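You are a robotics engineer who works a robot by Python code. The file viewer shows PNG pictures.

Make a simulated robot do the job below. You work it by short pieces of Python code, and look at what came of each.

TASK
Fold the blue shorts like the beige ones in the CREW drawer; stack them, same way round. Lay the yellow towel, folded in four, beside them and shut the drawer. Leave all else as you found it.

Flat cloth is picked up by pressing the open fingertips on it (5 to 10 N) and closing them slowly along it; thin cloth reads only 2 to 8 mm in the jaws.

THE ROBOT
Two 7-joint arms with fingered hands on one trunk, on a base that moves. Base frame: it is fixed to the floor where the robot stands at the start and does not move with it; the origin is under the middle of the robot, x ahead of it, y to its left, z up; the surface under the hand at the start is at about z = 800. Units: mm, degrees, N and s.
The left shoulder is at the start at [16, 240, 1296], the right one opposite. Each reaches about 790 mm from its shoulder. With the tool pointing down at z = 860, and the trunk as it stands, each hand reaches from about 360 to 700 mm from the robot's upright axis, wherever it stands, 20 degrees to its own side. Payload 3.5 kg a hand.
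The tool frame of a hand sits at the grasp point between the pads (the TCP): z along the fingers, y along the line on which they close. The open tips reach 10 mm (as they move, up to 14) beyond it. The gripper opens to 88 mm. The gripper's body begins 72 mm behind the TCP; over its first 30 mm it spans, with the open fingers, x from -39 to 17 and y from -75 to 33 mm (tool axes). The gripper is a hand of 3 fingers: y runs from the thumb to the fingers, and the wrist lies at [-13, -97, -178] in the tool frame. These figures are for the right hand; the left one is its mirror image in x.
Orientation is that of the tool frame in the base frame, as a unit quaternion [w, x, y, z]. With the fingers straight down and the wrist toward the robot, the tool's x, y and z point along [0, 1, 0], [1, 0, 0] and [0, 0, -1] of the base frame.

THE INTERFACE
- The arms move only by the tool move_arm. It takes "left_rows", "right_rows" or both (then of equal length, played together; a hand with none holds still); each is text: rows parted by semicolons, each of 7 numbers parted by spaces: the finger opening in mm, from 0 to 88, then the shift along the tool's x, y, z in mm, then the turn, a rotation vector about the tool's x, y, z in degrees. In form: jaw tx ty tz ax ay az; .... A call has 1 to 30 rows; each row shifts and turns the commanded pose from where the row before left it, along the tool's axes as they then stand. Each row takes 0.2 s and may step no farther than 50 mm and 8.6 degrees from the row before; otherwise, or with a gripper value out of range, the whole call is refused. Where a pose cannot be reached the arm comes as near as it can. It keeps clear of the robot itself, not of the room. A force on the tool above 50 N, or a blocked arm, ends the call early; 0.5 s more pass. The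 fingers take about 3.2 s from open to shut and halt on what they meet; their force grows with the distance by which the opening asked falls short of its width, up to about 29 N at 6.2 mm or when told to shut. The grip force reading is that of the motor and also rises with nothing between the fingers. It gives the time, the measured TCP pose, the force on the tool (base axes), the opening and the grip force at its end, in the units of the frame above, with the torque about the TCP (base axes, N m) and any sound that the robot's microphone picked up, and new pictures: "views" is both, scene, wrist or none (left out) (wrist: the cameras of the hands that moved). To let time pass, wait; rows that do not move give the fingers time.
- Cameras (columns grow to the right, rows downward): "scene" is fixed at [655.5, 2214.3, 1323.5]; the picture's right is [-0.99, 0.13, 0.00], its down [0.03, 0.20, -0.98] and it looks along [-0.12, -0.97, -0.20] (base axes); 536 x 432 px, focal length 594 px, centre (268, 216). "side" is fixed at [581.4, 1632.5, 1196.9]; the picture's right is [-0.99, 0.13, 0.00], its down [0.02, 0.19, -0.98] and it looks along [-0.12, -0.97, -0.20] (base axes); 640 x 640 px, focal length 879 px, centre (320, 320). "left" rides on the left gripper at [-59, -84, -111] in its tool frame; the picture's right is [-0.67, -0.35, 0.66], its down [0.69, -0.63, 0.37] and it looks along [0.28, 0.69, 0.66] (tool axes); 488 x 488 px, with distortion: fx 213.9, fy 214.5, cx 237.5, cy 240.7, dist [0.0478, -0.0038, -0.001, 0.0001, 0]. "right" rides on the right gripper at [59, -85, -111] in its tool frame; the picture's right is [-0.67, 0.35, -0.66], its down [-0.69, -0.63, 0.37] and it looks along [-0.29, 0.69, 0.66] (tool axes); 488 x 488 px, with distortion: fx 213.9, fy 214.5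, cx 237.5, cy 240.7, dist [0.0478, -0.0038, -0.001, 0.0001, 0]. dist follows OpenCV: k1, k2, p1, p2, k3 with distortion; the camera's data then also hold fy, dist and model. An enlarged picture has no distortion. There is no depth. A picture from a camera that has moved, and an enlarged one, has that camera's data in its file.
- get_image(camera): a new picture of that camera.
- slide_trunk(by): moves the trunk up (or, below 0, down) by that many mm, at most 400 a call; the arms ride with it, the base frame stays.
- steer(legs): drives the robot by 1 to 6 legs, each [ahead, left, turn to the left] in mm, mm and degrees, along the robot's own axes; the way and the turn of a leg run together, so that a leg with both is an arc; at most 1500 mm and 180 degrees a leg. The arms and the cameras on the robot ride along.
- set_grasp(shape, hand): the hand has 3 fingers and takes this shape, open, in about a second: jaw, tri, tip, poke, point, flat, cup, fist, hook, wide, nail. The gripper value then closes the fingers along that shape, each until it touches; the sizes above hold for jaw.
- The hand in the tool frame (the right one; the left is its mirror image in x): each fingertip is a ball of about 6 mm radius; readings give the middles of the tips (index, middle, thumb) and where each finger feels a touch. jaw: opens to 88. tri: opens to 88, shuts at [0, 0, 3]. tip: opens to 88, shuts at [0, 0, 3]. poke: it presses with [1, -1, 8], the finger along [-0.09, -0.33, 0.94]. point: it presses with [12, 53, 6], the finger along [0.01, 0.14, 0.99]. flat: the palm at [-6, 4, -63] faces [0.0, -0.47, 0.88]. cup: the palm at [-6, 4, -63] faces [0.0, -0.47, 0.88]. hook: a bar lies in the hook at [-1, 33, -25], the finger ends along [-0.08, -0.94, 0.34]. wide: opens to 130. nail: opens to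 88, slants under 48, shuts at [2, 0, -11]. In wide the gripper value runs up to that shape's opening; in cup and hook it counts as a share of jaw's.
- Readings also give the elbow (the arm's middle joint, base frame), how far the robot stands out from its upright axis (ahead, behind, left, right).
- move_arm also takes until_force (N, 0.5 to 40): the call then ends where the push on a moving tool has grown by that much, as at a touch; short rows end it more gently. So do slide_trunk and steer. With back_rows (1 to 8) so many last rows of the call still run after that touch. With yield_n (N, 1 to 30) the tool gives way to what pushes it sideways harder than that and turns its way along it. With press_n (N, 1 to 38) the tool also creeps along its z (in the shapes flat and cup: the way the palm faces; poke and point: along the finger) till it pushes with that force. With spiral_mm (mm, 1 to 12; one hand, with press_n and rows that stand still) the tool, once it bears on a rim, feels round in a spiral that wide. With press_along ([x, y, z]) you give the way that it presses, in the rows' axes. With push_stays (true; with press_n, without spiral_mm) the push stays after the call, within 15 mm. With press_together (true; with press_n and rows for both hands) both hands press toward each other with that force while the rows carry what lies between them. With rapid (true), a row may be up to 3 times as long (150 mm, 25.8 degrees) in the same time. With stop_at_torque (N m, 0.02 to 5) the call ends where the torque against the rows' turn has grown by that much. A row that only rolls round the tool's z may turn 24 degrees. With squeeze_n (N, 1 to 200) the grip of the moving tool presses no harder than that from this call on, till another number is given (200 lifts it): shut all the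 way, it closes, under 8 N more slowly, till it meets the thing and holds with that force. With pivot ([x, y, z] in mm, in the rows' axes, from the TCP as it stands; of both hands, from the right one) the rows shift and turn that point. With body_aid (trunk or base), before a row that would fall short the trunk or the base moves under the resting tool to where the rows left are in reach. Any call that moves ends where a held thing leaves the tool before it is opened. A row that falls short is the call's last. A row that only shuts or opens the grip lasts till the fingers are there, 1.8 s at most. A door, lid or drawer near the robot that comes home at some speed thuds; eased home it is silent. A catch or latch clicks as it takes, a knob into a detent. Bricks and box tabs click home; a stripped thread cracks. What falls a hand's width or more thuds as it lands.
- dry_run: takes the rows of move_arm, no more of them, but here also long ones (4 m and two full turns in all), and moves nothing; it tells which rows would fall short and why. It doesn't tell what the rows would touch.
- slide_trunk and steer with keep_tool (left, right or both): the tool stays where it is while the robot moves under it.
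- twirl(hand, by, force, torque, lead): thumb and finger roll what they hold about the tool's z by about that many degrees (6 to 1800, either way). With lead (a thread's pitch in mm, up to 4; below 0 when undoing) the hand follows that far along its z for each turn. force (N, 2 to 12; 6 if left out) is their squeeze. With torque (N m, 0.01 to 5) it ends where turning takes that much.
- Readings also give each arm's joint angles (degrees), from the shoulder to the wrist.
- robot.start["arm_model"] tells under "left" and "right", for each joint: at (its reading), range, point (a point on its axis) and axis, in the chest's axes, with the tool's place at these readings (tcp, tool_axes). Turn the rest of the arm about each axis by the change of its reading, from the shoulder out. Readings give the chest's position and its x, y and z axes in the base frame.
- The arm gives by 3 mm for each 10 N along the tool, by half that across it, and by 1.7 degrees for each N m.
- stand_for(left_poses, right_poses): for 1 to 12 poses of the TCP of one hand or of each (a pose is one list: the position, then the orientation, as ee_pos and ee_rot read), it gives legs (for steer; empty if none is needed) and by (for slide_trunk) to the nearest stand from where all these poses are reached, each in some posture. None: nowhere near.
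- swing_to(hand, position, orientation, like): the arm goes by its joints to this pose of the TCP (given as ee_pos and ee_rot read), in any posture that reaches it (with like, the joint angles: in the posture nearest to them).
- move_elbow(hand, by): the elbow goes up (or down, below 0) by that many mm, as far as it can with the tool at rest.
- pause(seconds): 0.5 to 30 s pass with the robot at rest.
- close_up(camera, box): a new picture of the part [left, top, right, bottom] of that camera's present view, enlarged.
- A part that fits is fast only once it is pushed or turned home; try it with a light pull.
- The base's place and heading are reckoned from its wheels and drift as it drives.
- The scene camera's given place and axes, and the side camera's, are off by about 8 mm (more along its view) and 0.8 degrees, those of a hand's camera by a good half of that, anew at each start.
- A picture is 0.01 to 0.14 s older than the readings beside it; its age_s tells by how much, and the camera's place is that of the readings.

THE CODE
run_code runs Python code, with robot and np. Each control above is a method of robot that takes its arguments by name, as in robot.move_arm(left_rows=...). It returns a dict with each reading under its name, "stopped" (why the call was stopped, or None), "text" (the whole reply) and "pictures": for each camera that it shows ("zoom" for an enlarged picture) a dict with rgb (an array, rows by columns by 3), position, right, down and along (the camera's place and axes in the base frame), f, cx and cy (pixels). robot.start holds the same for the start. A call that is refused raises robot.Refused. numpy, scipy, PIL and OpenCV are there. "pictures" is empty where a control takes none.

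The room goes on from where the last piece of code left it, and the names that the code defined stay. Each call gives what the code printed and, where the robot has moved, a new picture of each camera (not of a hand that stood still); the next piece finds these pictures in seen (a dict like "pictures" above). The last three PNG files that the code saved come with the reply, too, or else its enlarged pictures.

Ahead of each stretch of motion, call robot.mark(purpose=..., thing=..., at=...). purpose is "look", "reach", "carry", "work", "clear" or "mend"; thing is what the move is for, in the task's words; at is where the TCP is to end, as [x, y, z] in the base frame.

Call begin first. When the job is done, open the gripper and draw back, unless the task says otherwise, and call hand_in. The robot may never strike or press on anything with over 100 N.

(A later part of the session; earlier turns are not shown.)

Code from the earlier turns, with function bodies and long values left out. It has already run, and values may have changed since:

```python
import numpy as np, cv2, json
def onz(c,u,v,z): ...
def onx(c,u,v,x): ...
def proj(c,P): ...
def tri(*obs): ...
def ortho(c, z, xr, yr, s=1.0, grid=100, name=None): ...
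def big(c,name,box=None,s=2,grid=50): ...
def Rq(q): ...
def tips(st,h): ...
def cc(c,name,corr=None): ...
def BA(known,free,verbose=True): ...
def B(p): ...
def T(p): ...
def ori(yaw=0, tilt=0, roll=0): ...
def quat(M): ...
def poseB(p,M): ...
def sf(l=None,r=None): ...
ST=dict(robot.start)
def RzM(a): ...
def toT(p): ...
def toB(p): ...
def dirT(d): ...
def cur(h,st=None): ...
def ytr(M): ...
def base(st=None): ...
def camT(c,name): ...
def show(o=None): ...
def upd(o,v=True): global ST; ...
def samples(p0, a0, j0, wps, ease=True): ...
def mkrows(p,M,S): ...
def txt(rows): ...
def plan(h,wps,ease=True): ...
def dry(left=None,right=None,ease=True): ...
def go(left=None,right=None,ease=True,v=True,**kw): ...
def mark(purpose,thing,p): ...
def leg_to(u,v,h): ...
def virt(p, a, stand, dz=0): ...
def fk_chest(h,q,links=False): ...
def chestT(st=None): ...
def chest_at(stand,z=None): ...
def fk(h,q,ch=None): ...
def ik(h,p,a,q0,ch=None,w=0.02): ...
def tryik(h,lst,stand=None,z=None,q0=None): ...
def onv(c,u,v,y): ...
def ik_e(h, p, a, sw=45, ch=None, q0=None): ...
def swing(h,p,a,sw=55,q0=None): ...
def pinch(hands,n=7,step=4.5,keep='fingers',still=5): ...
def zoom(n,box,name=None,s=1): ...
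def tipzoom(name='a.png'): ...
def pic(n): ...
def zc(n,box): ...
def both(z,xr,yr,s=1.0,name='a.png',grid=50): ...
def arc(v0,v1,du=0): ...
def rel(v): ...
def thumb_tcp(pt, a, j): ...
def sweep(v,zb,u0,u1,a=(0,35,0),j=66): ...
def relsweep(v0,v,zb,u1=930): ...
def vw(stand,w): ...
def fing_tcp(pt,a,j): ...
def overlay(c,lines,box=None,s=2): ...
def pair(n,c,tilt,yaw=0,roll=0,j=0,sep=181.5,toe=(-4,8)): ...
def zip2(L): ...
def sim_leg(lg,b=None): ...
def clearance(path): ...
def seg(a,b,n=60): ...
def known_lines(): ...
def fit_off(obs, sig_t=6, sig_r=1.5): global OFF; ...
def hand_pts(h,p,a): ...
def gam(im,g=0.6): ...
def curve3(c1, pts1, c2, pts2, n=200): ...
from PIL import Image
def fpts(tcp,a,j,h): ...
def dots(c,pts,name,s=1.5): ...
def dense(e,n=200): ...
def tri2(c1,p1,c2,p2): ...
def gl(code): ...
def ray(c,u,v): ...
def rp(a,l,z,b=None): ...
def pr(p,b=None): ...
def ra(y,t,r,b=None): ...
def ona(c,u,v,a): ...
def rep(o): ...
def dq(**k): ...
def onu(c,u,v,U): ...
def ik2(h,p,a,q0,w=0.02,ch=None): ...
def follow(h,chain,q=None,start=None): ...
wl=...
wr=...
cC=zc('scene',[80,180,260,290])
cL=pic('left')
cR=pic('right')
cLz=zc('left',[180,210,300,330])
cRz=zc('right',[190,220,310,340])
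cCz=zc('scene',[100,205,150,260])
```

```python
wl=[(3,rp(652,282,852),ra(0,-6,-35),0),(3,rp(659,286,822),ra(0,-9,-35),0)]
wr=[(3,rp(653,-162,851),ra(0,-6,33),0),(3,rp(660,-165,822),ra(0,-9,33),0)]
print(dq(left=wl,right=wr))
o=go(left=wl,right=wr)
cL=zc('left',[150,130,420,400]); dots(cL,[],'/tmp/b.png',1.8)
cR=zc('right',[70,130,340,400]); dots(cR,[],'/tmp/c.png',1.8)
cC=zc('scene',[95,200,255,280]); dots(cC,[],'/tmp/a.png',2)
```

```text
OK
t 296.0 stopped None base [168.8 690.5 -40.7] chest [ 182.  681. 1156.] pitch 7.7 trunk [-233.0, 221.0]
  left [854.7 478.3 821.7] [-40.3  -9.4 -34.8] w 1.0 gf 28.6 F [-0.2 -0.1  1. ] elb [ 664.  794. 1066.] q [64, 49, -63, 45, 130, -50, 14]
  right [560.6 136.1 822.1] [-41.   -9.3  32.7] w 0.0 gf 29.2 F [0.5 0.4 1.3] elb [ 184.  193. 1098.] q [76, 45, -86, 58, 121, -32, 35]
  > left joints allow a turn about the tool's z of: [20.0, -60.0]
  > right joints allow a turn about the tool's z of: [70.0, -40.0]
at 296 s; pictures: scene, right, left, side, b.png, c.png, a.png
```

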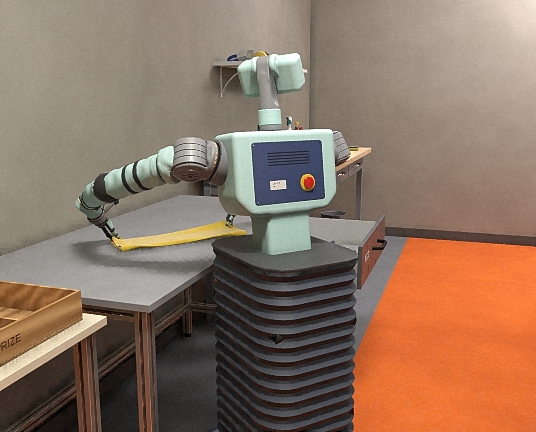

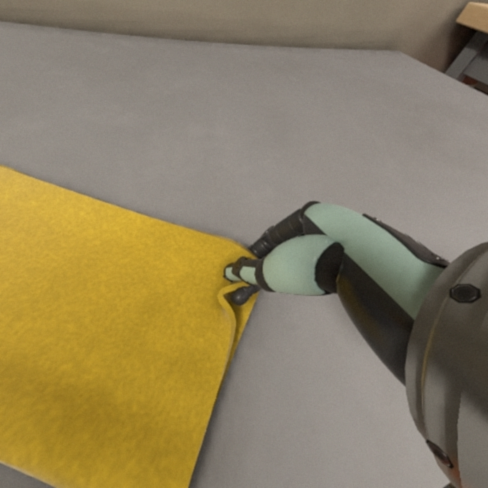

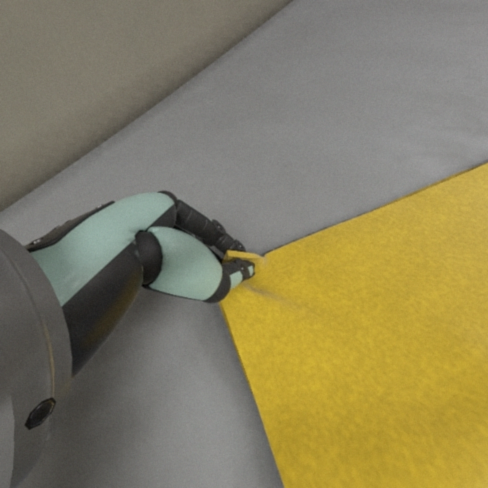

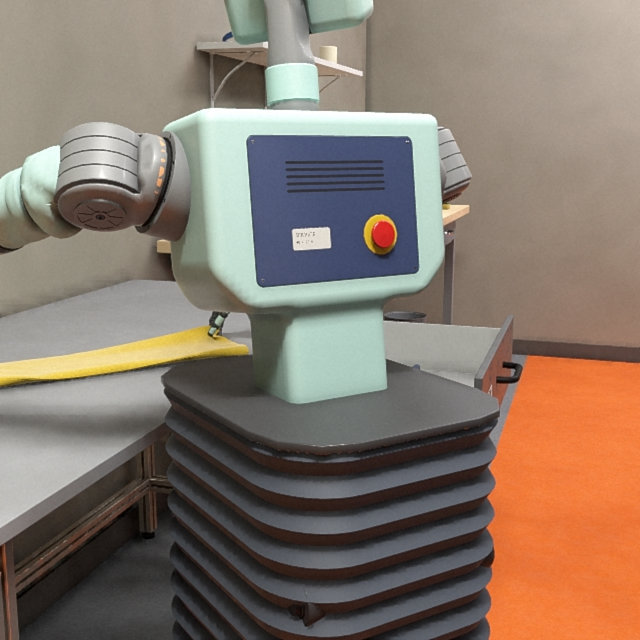

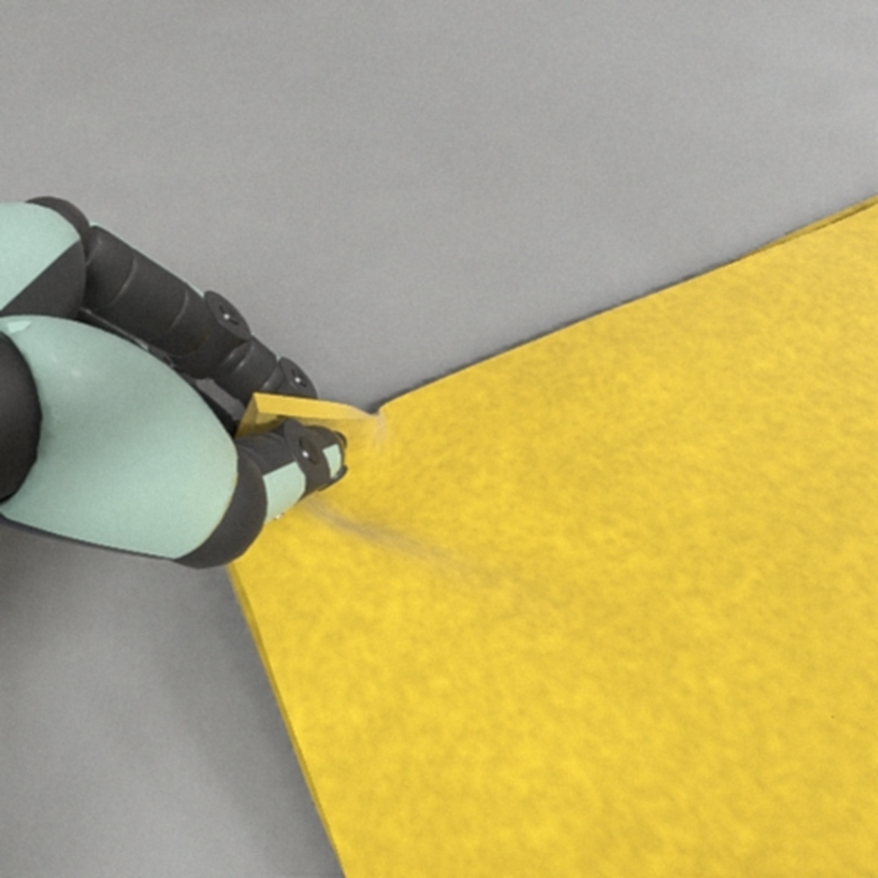

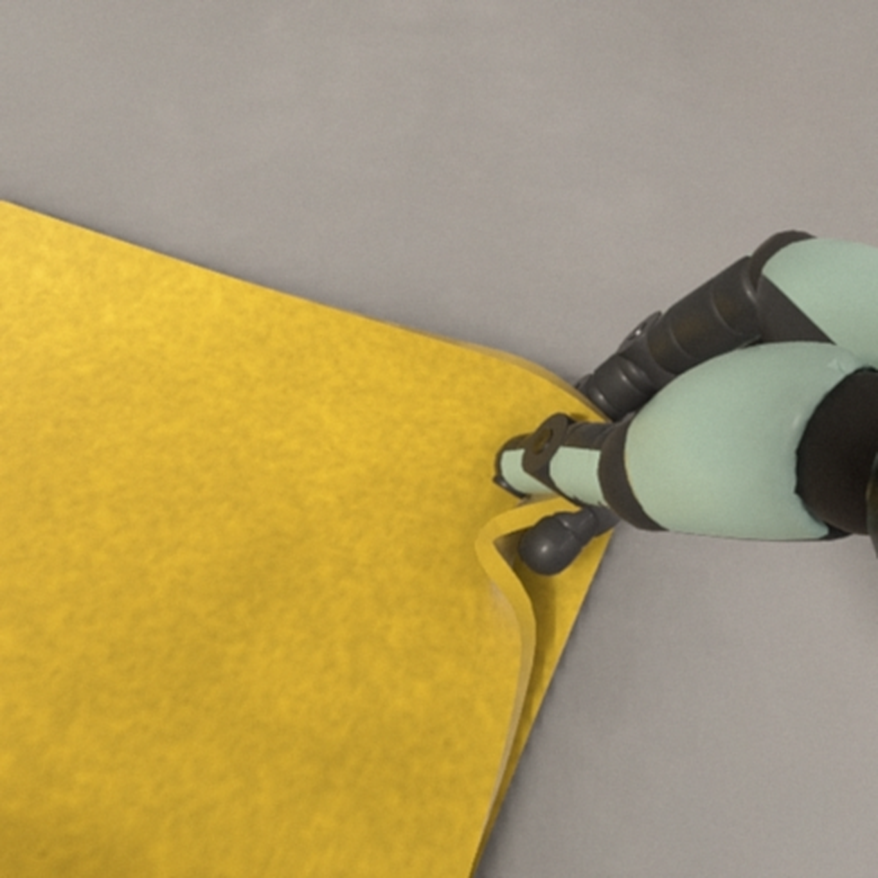

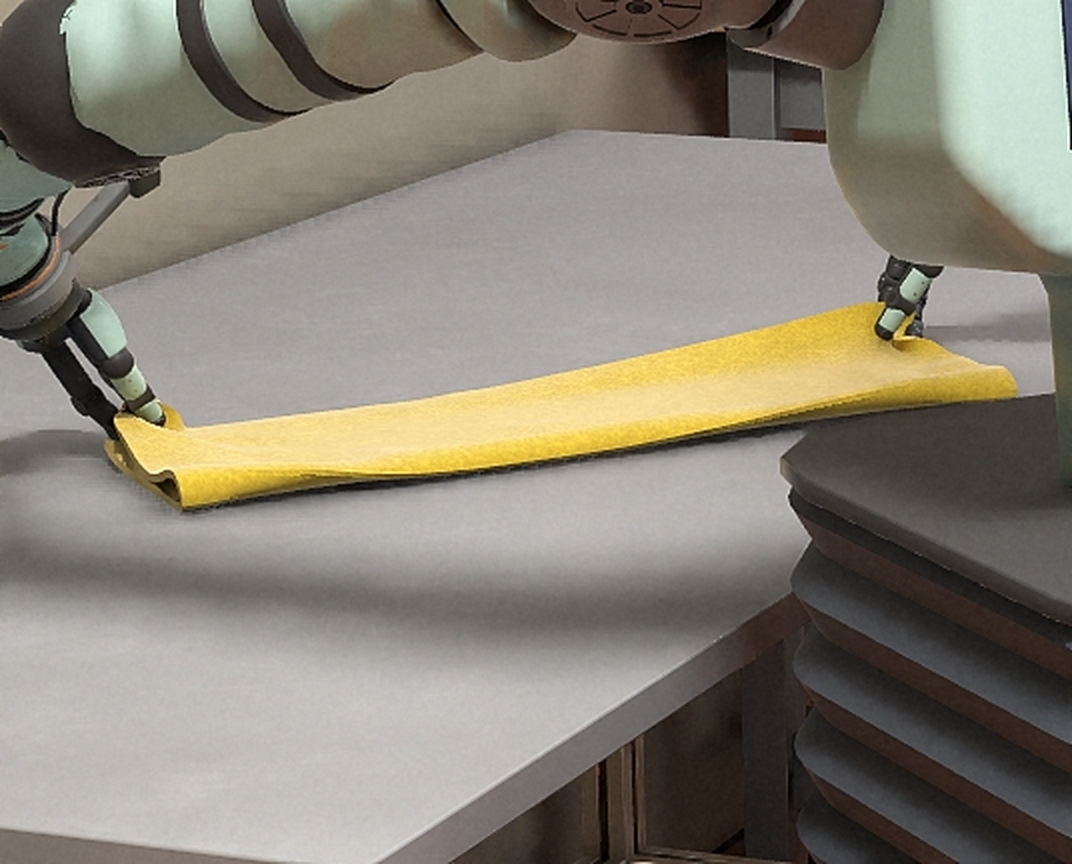

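```python
wl=[(4,rp(677,290,825),ra(0,-6,-35),34),(3,rp(690,308,852),ra(0,-3,-30),52),(6,rp(622,268,872),ra(8,0,0),80)]
wr=[(4,rp(679,-169,825),ra(0,-6,33),34),(3,rp(692,-187,852),ra(0,-3,28),52),(6,rp(622,-148,872),ra(8,0,0),80)]
print(dq(left=wl,right=wr))
rot=lambda c,th,d: (np.array(c)+d*np.array([np.cos(np.radians(th)),np.sin(np.radians(th)),0]))
print(dq(left=wl+[(2,rp(612,262,817),ra(8,0,0),80),(6,(850,372,817),(-82,0,0),80)],right=wr+[(2,rp(612,-142,817),ra(8,0,0),80),(6,(446,372,817),(-82,0,0),80)]))
```

```text
OK
left hand would fall short: row 21 (row 21: the arm is stretched; short by 16.0 mm and 6.0 degrees; the last pose is in reach with the trunk moved by -100.0 mm; with body_aid the robot looks for a place from which the rows are in reach)
left fingertips at the last pose, as now bent (base frame): [[911.0, -40.0, 815.0], [928.0, -37.0, 818.0], [915.0, -36.0, 819.0]]
right fingertips at the last pose, as now bent (base
at 296 s; pictures: scene, side
```

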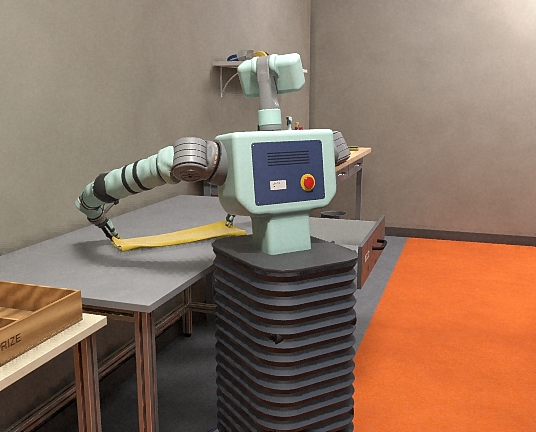

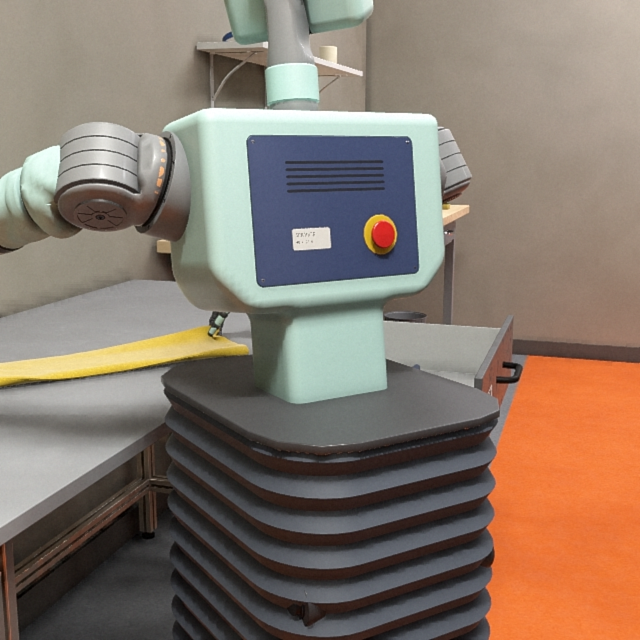

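```python
wl=[(4,rp(677,290,825),ra(0,-6,-35),34),(3,rp(690,308,852),ra(0,-3,-30),52),(6,rp(622,248,872),ra(8,0,0),80)]
wr=[(4,rp(679,-169,825),ra(0,-6,33),34),(3,rp(692,-187,852),ra(0,-3,28),52),(6,rp(622,-143,872),ra(8,0,0),80)]
mark('clear','yellow towel',wl[-1][1])
o=go(left=wl,right=wr)
for n in ('left','right'):
    c=pic(n); Image.fromarray(c['rgb']).resize((976,976),Image.LANCZOS).save(f'/tmp/{n}.png')
cC=zc('scene',[95,200,255,280]); dots(cC,[],'/tmp/a.png',2)
```

```text
t 300.2 stopped None base [168.8 690.5 -40.7] chest [ 182.  681. 1157.] pitch 7.7 trunk [-233.0, 221.0]
  left [802.  472.7 872.4] [-33.1   0.2  -0.5] w 80.9 gf 0.0 F [-0.7 -1.  -1. ] elb [ 679.  792. 1183.] q [89, 59, -100, 88, 69, -53, 93]
  right [547.9 175.  872. ] [-32.5  -0.1   0.1] w 80.2 gf 0.0 F [ 1.3 -0.4 -1.1] elb [ 218.  204. 1213.] q [101, 46, -114, 85, 71, -40, 88]
  > left joints allow a turn about the tool's z of: [20.0, -100.0]
  > right joints allow a turn about the tool's z of: [100.0, -10.0]
at 300 s; pictures: scene, right, left, side, left.png, right.png, a.png
```

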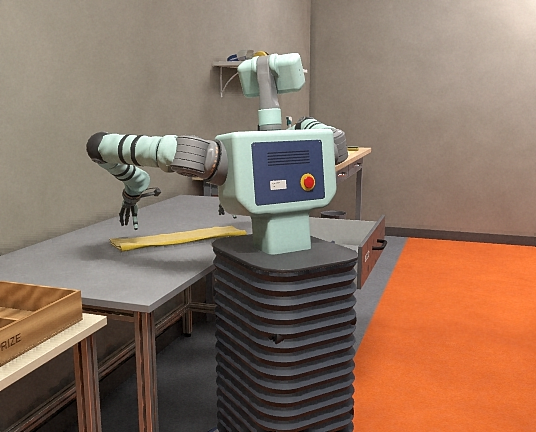

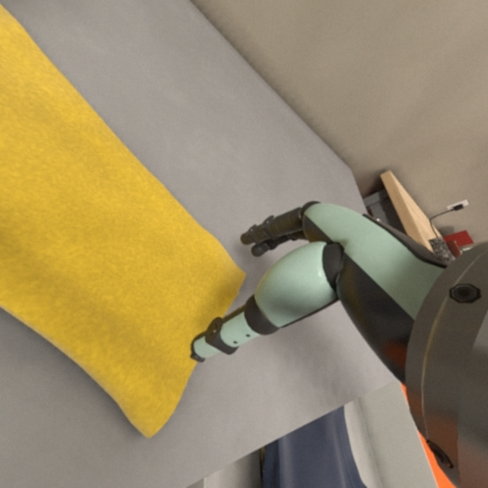

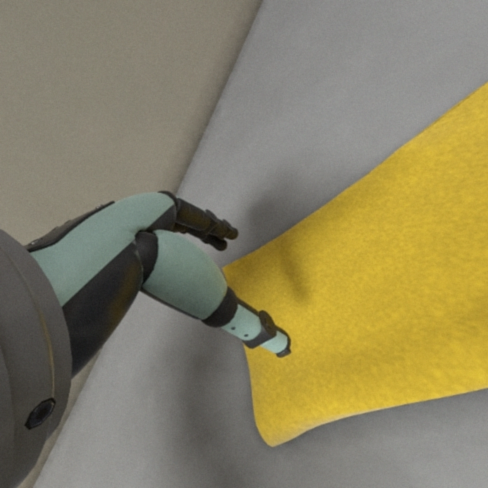

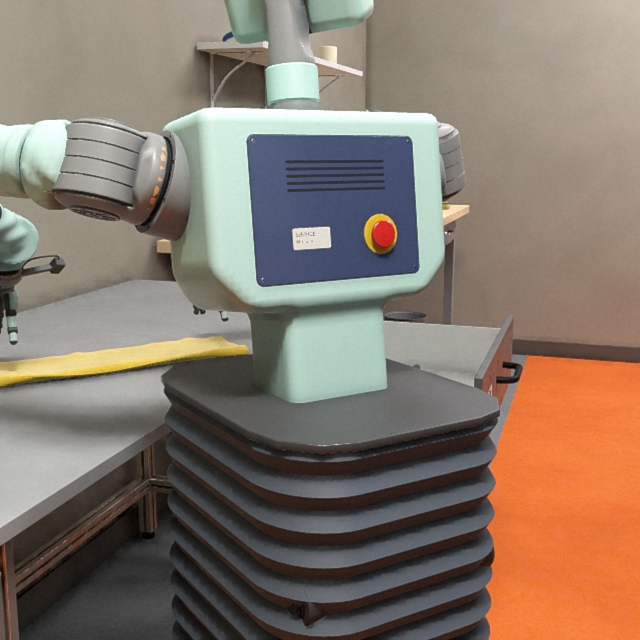

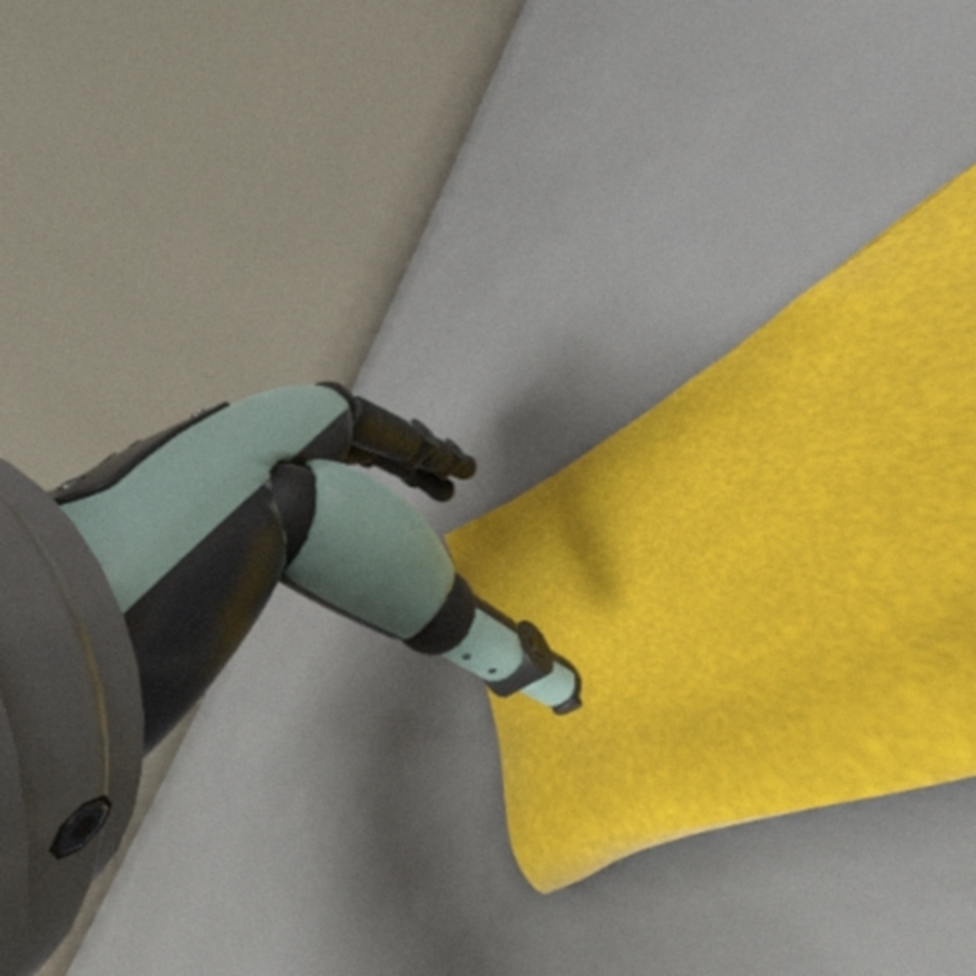

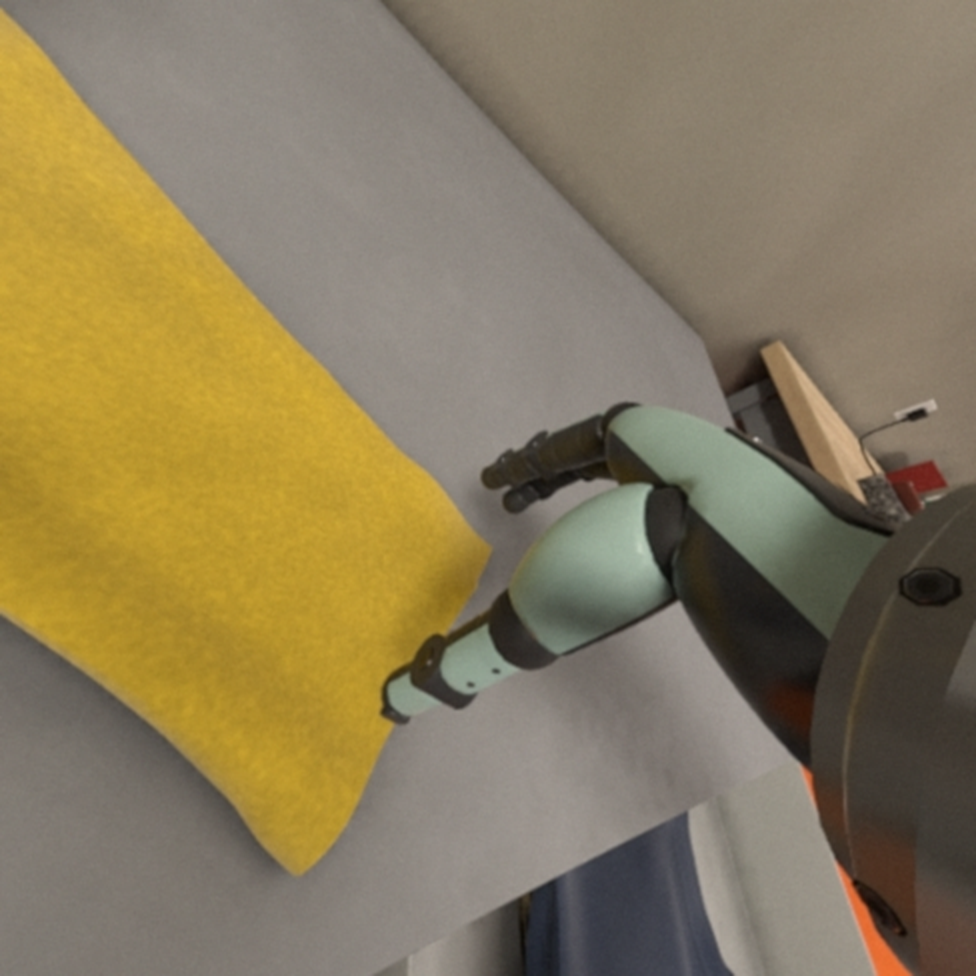

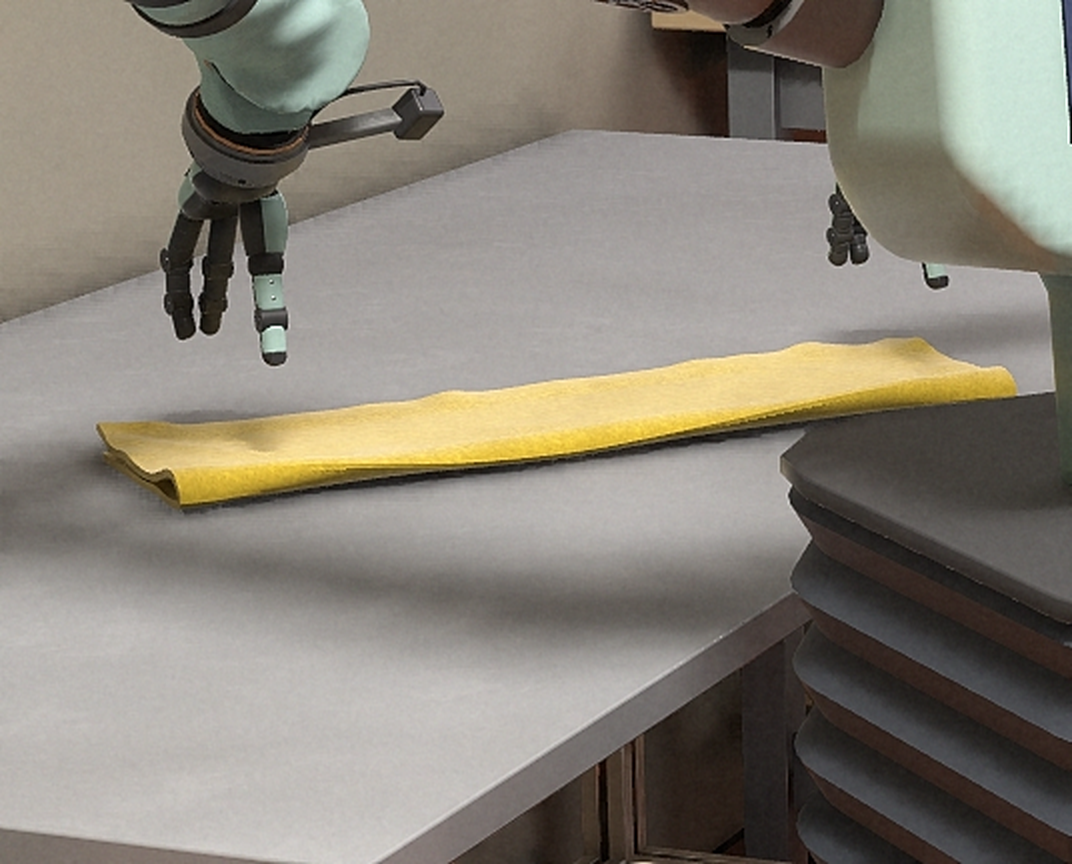

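```python
cL=pic('left'); cR=pic('right')
for nm,c,pts in (('L',cL,[(445,535,815),(545,893,812),(600,450,809),(976,163,809),(700,835,812),(976,776,812)]),('R',cR,[(492,550,810),(298,876,812),(0,610,812),(130,705,812),(300,350,809),(100,120,809)])):
    for u,v,z in pts: print(nm,np.round(pr(onz(c,u/2,v/2,z))),np.round(onz(c,u/2,v/2,z)))
from scipy.spatial.transform import Rotation as R
def rotpath(n,pL0,pR0,pL1,pR1,y0,z,j,stretch=3):
    pL0,pR0,pL1,pR1=[np.array(p[:2],float) for p in (pL0,pR0,pL1,pR1)]
    c0=(pL0+pR0)/2;c1=(pL1+pR1)/2;d0=pL0-pR0;d1=pL1-pR1
    t0=np.arctan2(d0[1],d0[0]);t1=np.arctan2(d1[1],d1[0]);Ln=np.linalg.norm(d0)
    wl=[];wr=[]
    for i in range(1,n+1):
        f=i/n; f=3*f*f-2*f**3 if False else (0.5-0.5*np.cos(np.pi*f))*0.6+0.4*f
        t=t0+(t1-t0)*f;c=c0+(c1-c0)*f;e=np.array([np.cos(t),np.sin(t)])*(Ln+stretch*min(1,i/2))/2
        a=(y0+np.degrees(t-t0),0,0)
        wl.append((1,np.r_[c+e,z[0]],a,j)); wr.append((1,np.r_[c-e,z[1]],a,j))
    return wl,wr
pL0=rp(612,245,816); pR0=rp(612,-135,816); Ln=np.linalg.norm(pL0-pR0); print(Ln)
for vv in (372,390,410):
    pR1=np.array([456,vv]); pL1=pR1+np.array([Ln,0])
    wl,wr=rotpath(12,pL0,pR0,pL1,pR1,-33,(816,816),80)
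    print(vv,dq(left=[(2,pL0,(-33,0,0),80)]+wl,right=[(2,pR0,(-33,0,0),80)]+wr))
```

```text
L [692. 308. 815.] [894. 473. 815.]
L [536. 306. 812.] [775. 573. 812.]
L [678. 207. 809.] [818. 405. 809.]
L [681.  53. 809.] [720. 287. 809.]
L [538. 245. 812.] [737. 526. 812.]
L [535. 177. 812.] [690. 476. 812.]
R [ 697. -178.  810.] [582. 101. 810.]
R [ 542. -181.  812.] [462. 200. 812.]
R [543. -66. 812.] [538. 287. 812.]
R [ 545. -107.  812.] [513. 254. 812.]
R [683. -30. 809.] [668. 222. 809.]
R [681.  87. 809.] [742. 313. 809.]
379.99999999999994
372 left hand would fall short: row 13, 14 (row 13: the arm is stretched; short by 7.0 mm and 2.0 degrees; the last pose is in reach with the trunk moved by -100.0 mm; with body_aid the robot looks for a place from which the rows are in reach)
left fingertips at the last pose, as now bent (base frame): [[890.0, -69.0, 811.0], [903.0, -73.0, 811.0], [923.0, 17.0, 814.0]]
right fingertips at the last pose, as now bent (bas
390 OK
410 OK
at 300 s; pictures: scene, side
```

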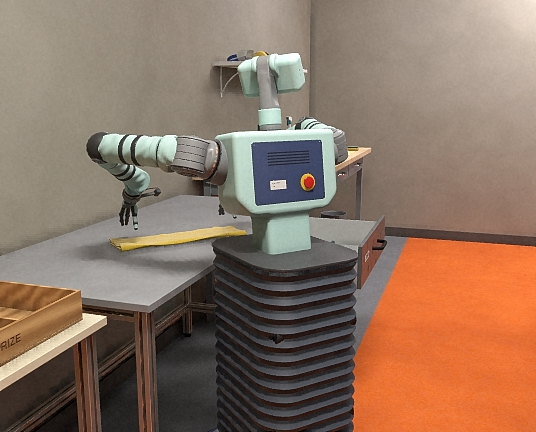

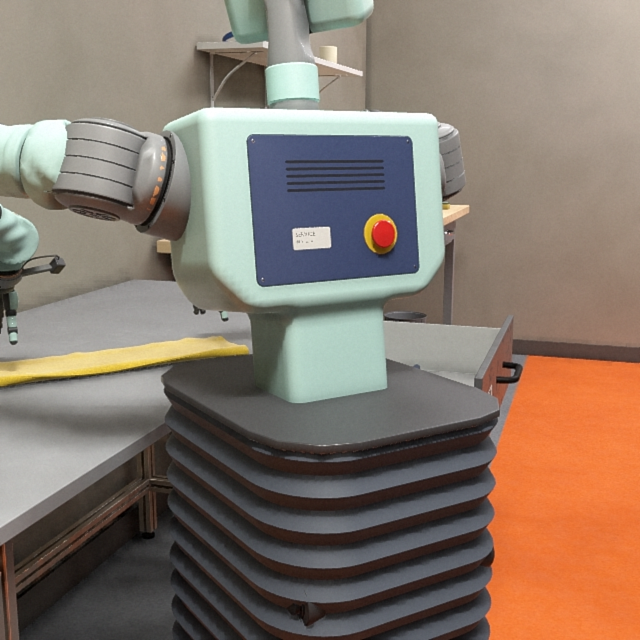

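```python
pL0=rp(613,245,820); pR0=rp(615,-135,820)
mark('work','yellow towel: turn the strip end-on to the table edge',(456,395,817))
o=go(left=[(4,pL0,(-33,0,0),80)],right=[(4,pR0,(-33,0,0),80)])
o=go(left=[(4,None,None,80)],right=[(4,None,None,80)],ease=None,press_n=7)
for h in ('left','right'): print([np.round(pr(toT(p)),1) for p in tips(ST,h)])
cL=zc('left',[150,150,380,420]); dots(cL,[],'/tmp/b.png',1.5)
cR=zc('right',[110,150,340,420]); dots(cR,[],'/tmp/c.png',1.5)
```

```text
t 301.4 stopped None base [168.8 690.5 -40.7] chest [ 182.  681. 1157.] pitch 7.7 trunk [-233.0, 221.0]
  left [793.3 477.  820.1] [-32.7  -0.1   0.1] w 80.9 gf 0.0 F [-0.1 -2.1  0.6] elb [ 678.  784. 1151.] q [83, 55, -100, 86, 61, -52, 98]
  right [548.2 187.5 820.5] [-33.    0.2  -0.1] w 80.5 gf 0.1 F [-0.2  0.6  0.3] elb [ 231.  209. 1178.] q [95, 42, -114, 82, 62, -40, 96]
  > left joints allow a turn about the tool's z of: [20.0, -100.0]
  > right joints allow a turn about the tool's z of: [90.0, -20.0]
t 302.7 stopped None base [168.8 690.5 -40.7] chest [ 180.  682. 1157.] pitch 7.6 trunk [-233.0, 221.0]
  left [793.4 477.4 814.9] [-32.7   0.2   0.2] w 81.5 gf 0.1 F [-0.6 -1.2  5.8] elb [ 677.  783. 1146.] q [83, 55, -100, 85, 60, -52, 98]
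  right [547.3 187.6 815.3] [-33.    0.3  -0.1] w 79.2 gf 0.0 F [1.2 1.  3.9] elb [ 231.  209. 1172.] q [94, 41, -114, 81, 60, -39, 96]
  > left_mean force: [-1.18, -1.36, 3.09]
  > right_mean force: [0.87, 0.18, 2.51]
  > left joints allow a turn about the tool's z of: [20.0, -100.0]
  > right joints allow a turn about the tool's z of: [90.0, -20.0]
[array([658.8, 246.2, 811. ]), array([657.2, 261. , 812.1]), array([566.8, 239.1, 812.4])]
[array([ 659.7, -123.7,  813.4]), array([ 661.7, -137.1,  813. ]), array([ 569.6, -140.8,  813.5])]
at 303 s; pictures: scene, right, left, side, b.png, c.png
```

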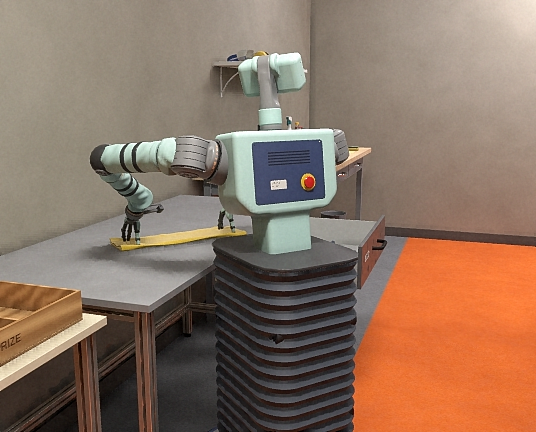

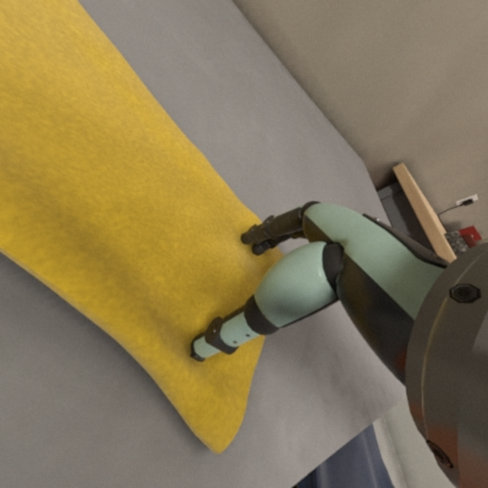

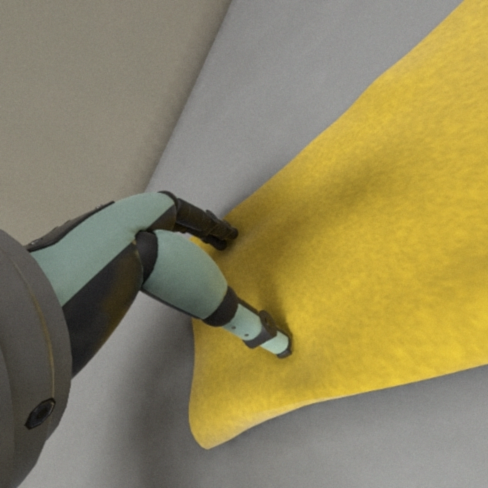

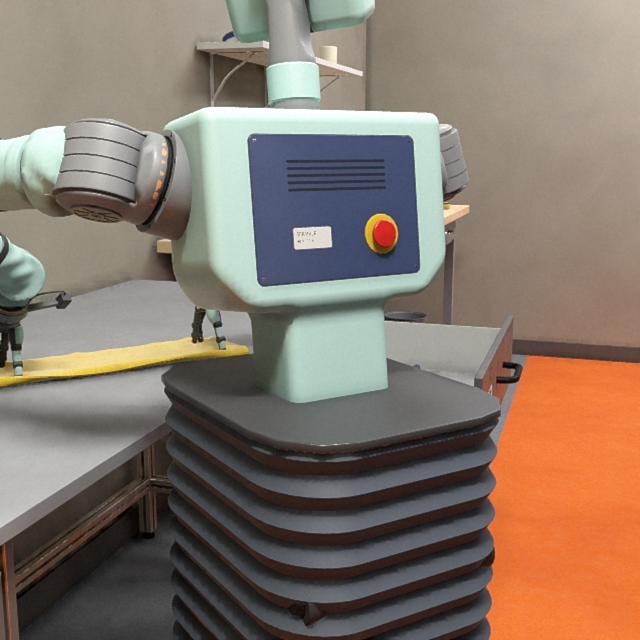

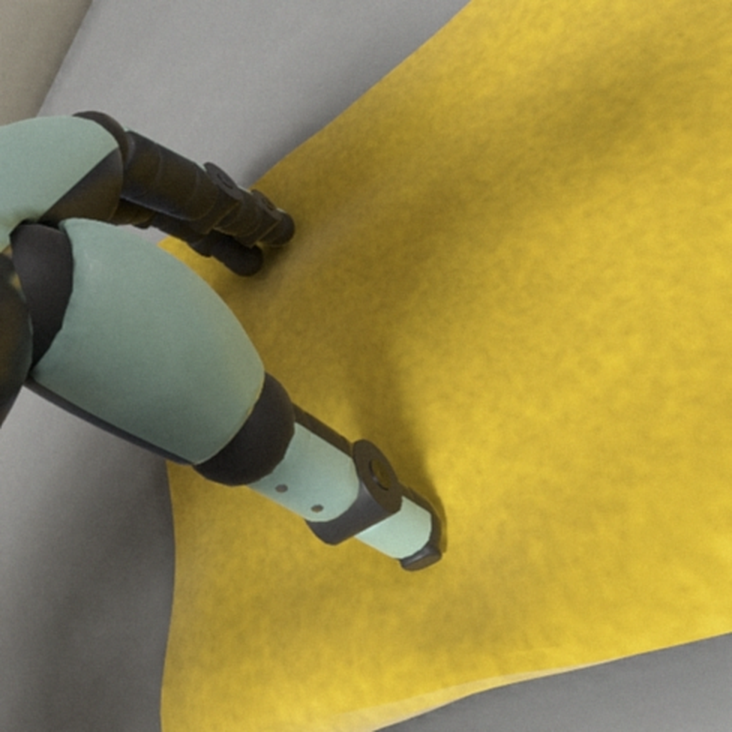

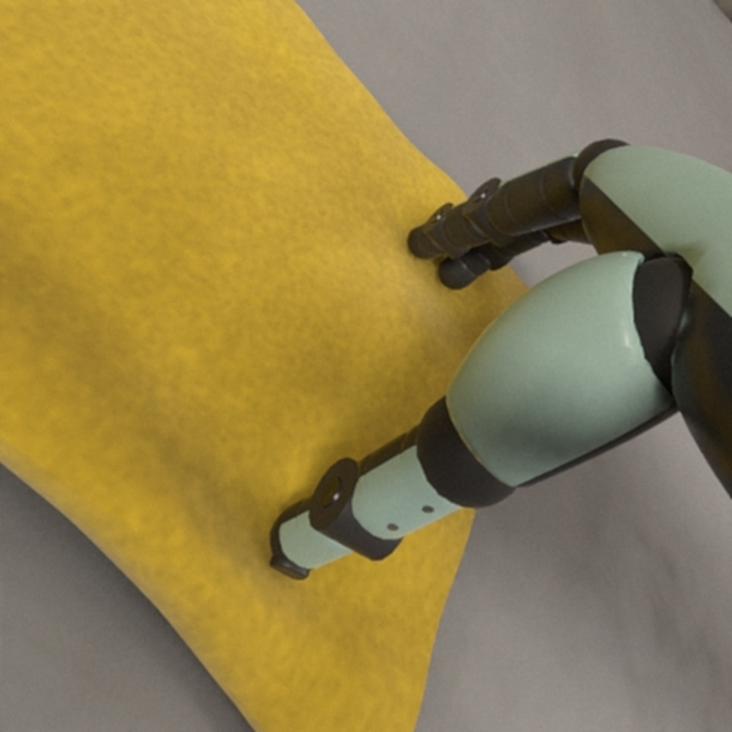

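```python
pL0=cur('left')[0]; pR0=cur('right')[0]; Ln=np.linalg.norm((pL0-pR0)[:2])
pR1=np.array([456,397]); pL1=pR1+np.array([Ln,-2])
wl,wr=rotpath(15,pL0,pR0,pL1,pR1,-33,(pL0[2]-1.0,pR0[2]-1.5),80,stretch=4)
print(dq(left=wl,right=wr))
o=go(left=wl[:5],right=wr[:5],ease=None,press_n=7)
WL,WR=wl,wr
for n in ('left','right'):
    c=pic(n); Image.fromarray(c['rgb']).resize((732,732),Image.LANCZOS).save(f'/tmp/{n}.png')
cC=zc('scene',[95,200,255,280]); dots(cC,[],'/tmp/a.png',2)
```

```text
OK
t 304.4 stopped None base [168.8 690.5 -40.7] chest [ 180.  683. 1157.] pitch 7.5 trunk [-233.0, 221.0]
  left [819.5 461.8 814.6] [-47.2   0.1   0.2] w 79.9 gf 0.0 F [-0.6  0.4  6.8] elb [ 675.  773. 1144.] q [83, 53, -101, 74, 70, -34, 66]
  right [507.7 239.1 814.1] [-47.    0.4   0.1] w 75.6 gf 0.2 F [ 2.5 -0.3  6.9] elb [ 226.  206. 1171.] q [93, 42, -111, 97, 59, -64, 127]
  > left joints allow a turn about the tool's z of: [0.0, -90.0]
  > right joints allow a turn about the tool's z of: [90.0, -140.0]
at 305 s; pictures: scene, right, left, side, left.png, right.png, a.png
```

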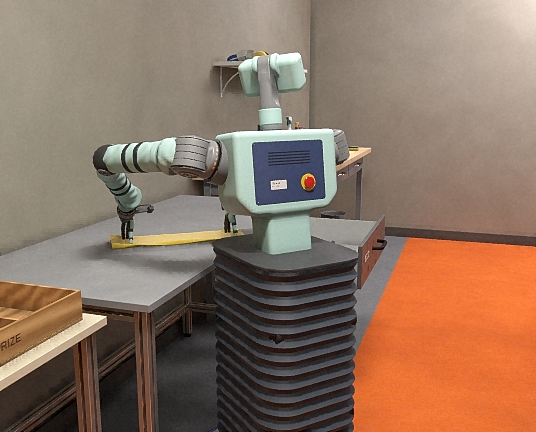

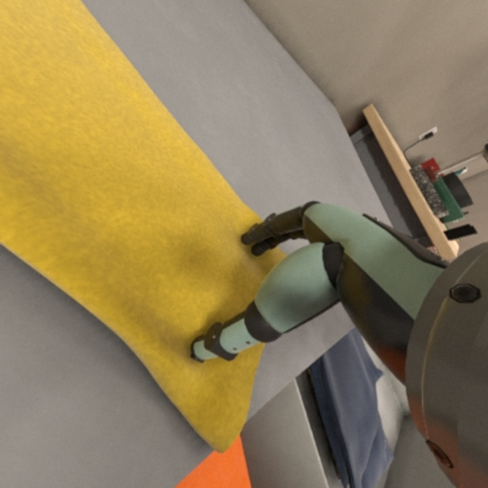

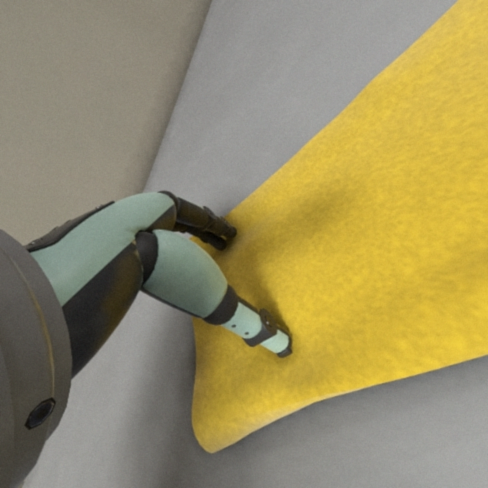

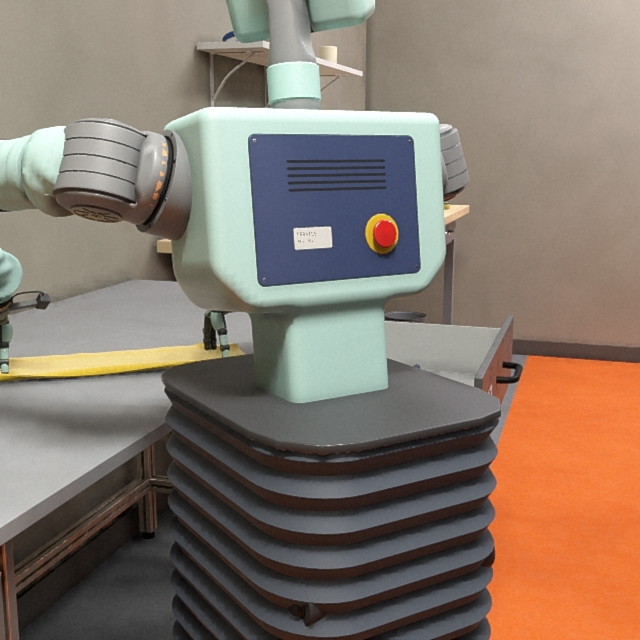

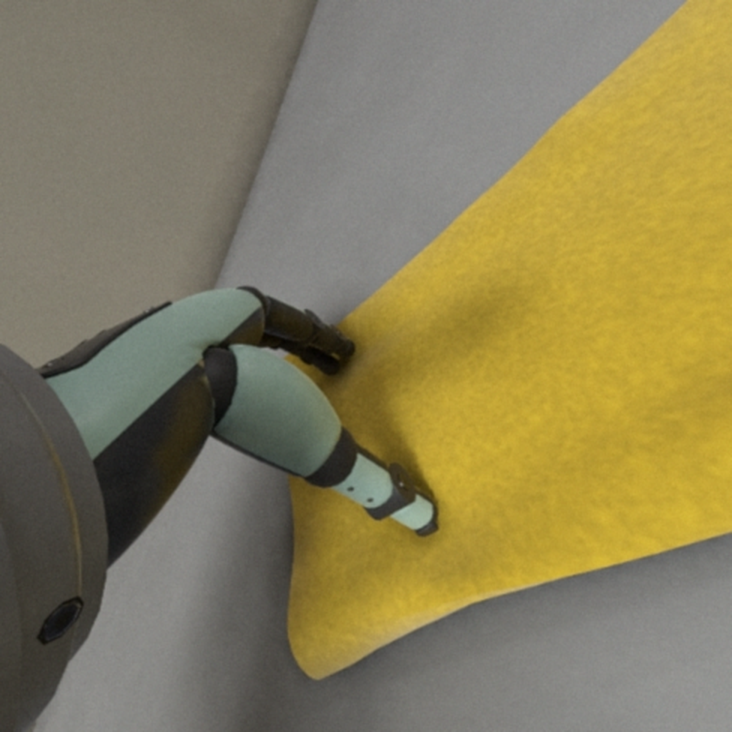

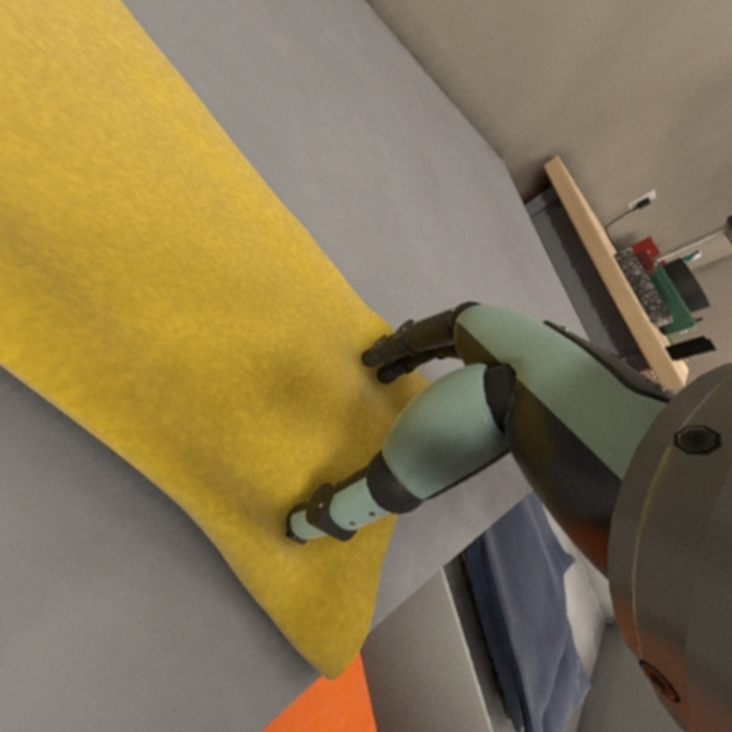

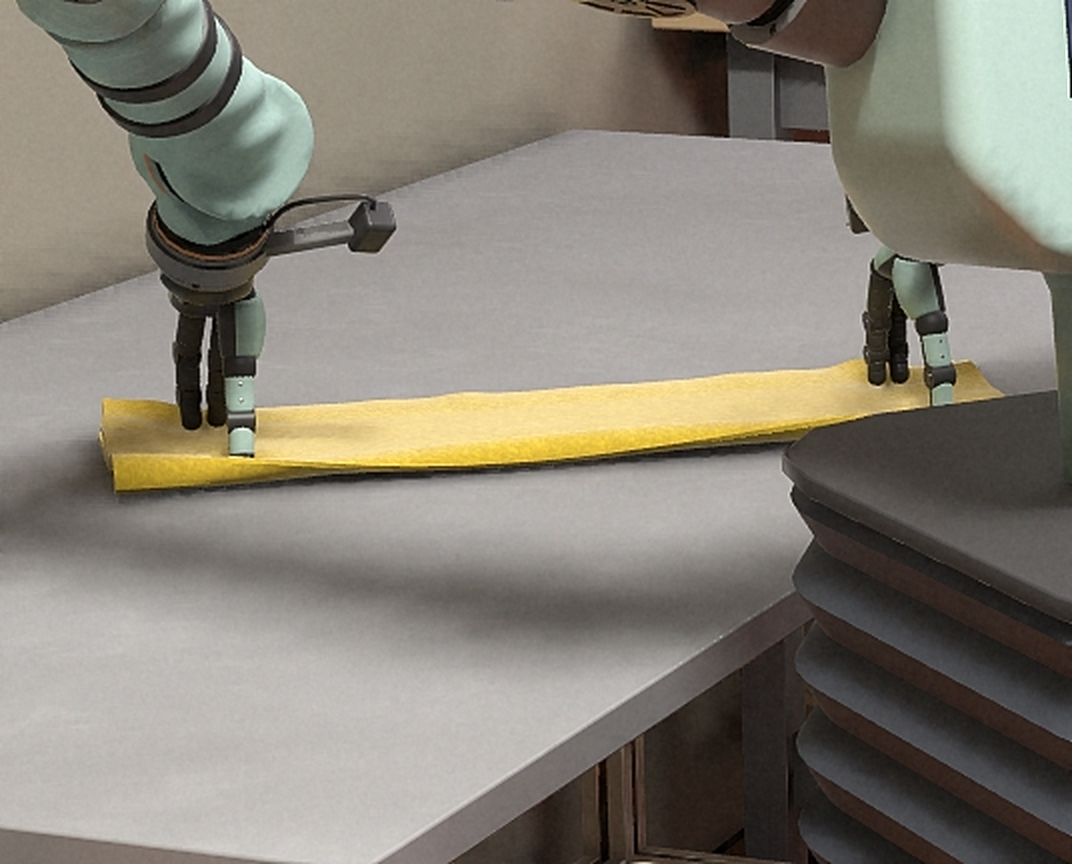

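```python
wl=[(1,np.r_[w[1][:2],814.0],w[2],80) for w in WL[5:]]; wr=[(1,np.r_[w[1][:2],813.5],w[2],80) for w in WR[5:]]
print(dq(left=wl,right=wr))
follow('right',wr[2::3]+wr[-1:]); follow('left',wl[2::3]+wl[-1:]);
```

```text
left hand would fall short: row 10 (row 10: the arm is stretched; short by 3.0 mm and 1.0 degrees; the last pose is in reach with the trunk moved by -100.0 mm; with body_aid the robot looks for a place from which the rows are in reach)
left fingertips at the last pose, as now bent (base frame): [[899.0, -50.0, 807.0], [913.0, -53.0, 807.0], [935.0, 38.0, 808.0]]
right fingertips at the last pose, as now bent (base fr
[480. 294. 814.] [-60.   0.   0.] [  95.   37. -111.  106.   69.  -84.  152.] 0.0 0.0 elb [ 252.  221. 1169.]
[462. 350. 814.] [-73.   0.   0.] [  76.   32.  -89.  109.   81. -122.  171.] 0.0 0.0 elb [ 241.  231. 1076.]
[455. 389. 814.] [-81.   0.   0.] [  30.    2.  -44.  106.   50. -163.  153.] 0.0 0.0 elb [174. 408. 880.]
[454. 397. 814.] [-83.   0.   0.] [  28.   -2.  -43.  105.   45. -163.  151.] 0.0 0.0 elb [174. 427. 877.]
[835. 440. 814.] [-60.   0.   0.] [ 80.  48. -94.  60.  97. -30.  22.] 0.0 0.0 elb [ 672.  756. 1119.]
[840. 416. 814.] [-73.   0.   0.] [ 75.  40. -78.  43. 116. -41. -13.] 0.0 0.0 elb [ 657.  727. 1086.]
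[839. 398. 814.] [-81.   0.   0.] [ 76.  29. -69.  22. 126. -53. -35.] 0.0 0.0 elb [ 631.  679. 1075.]
[838. 395. 814.] [-83.   0.   0.] [ 77.  24. -66.  11. 130. -57. -42.] 0.4 0.1 elb [ 615.  654. 1076.]
at 305 s; pictures: scene, side
```

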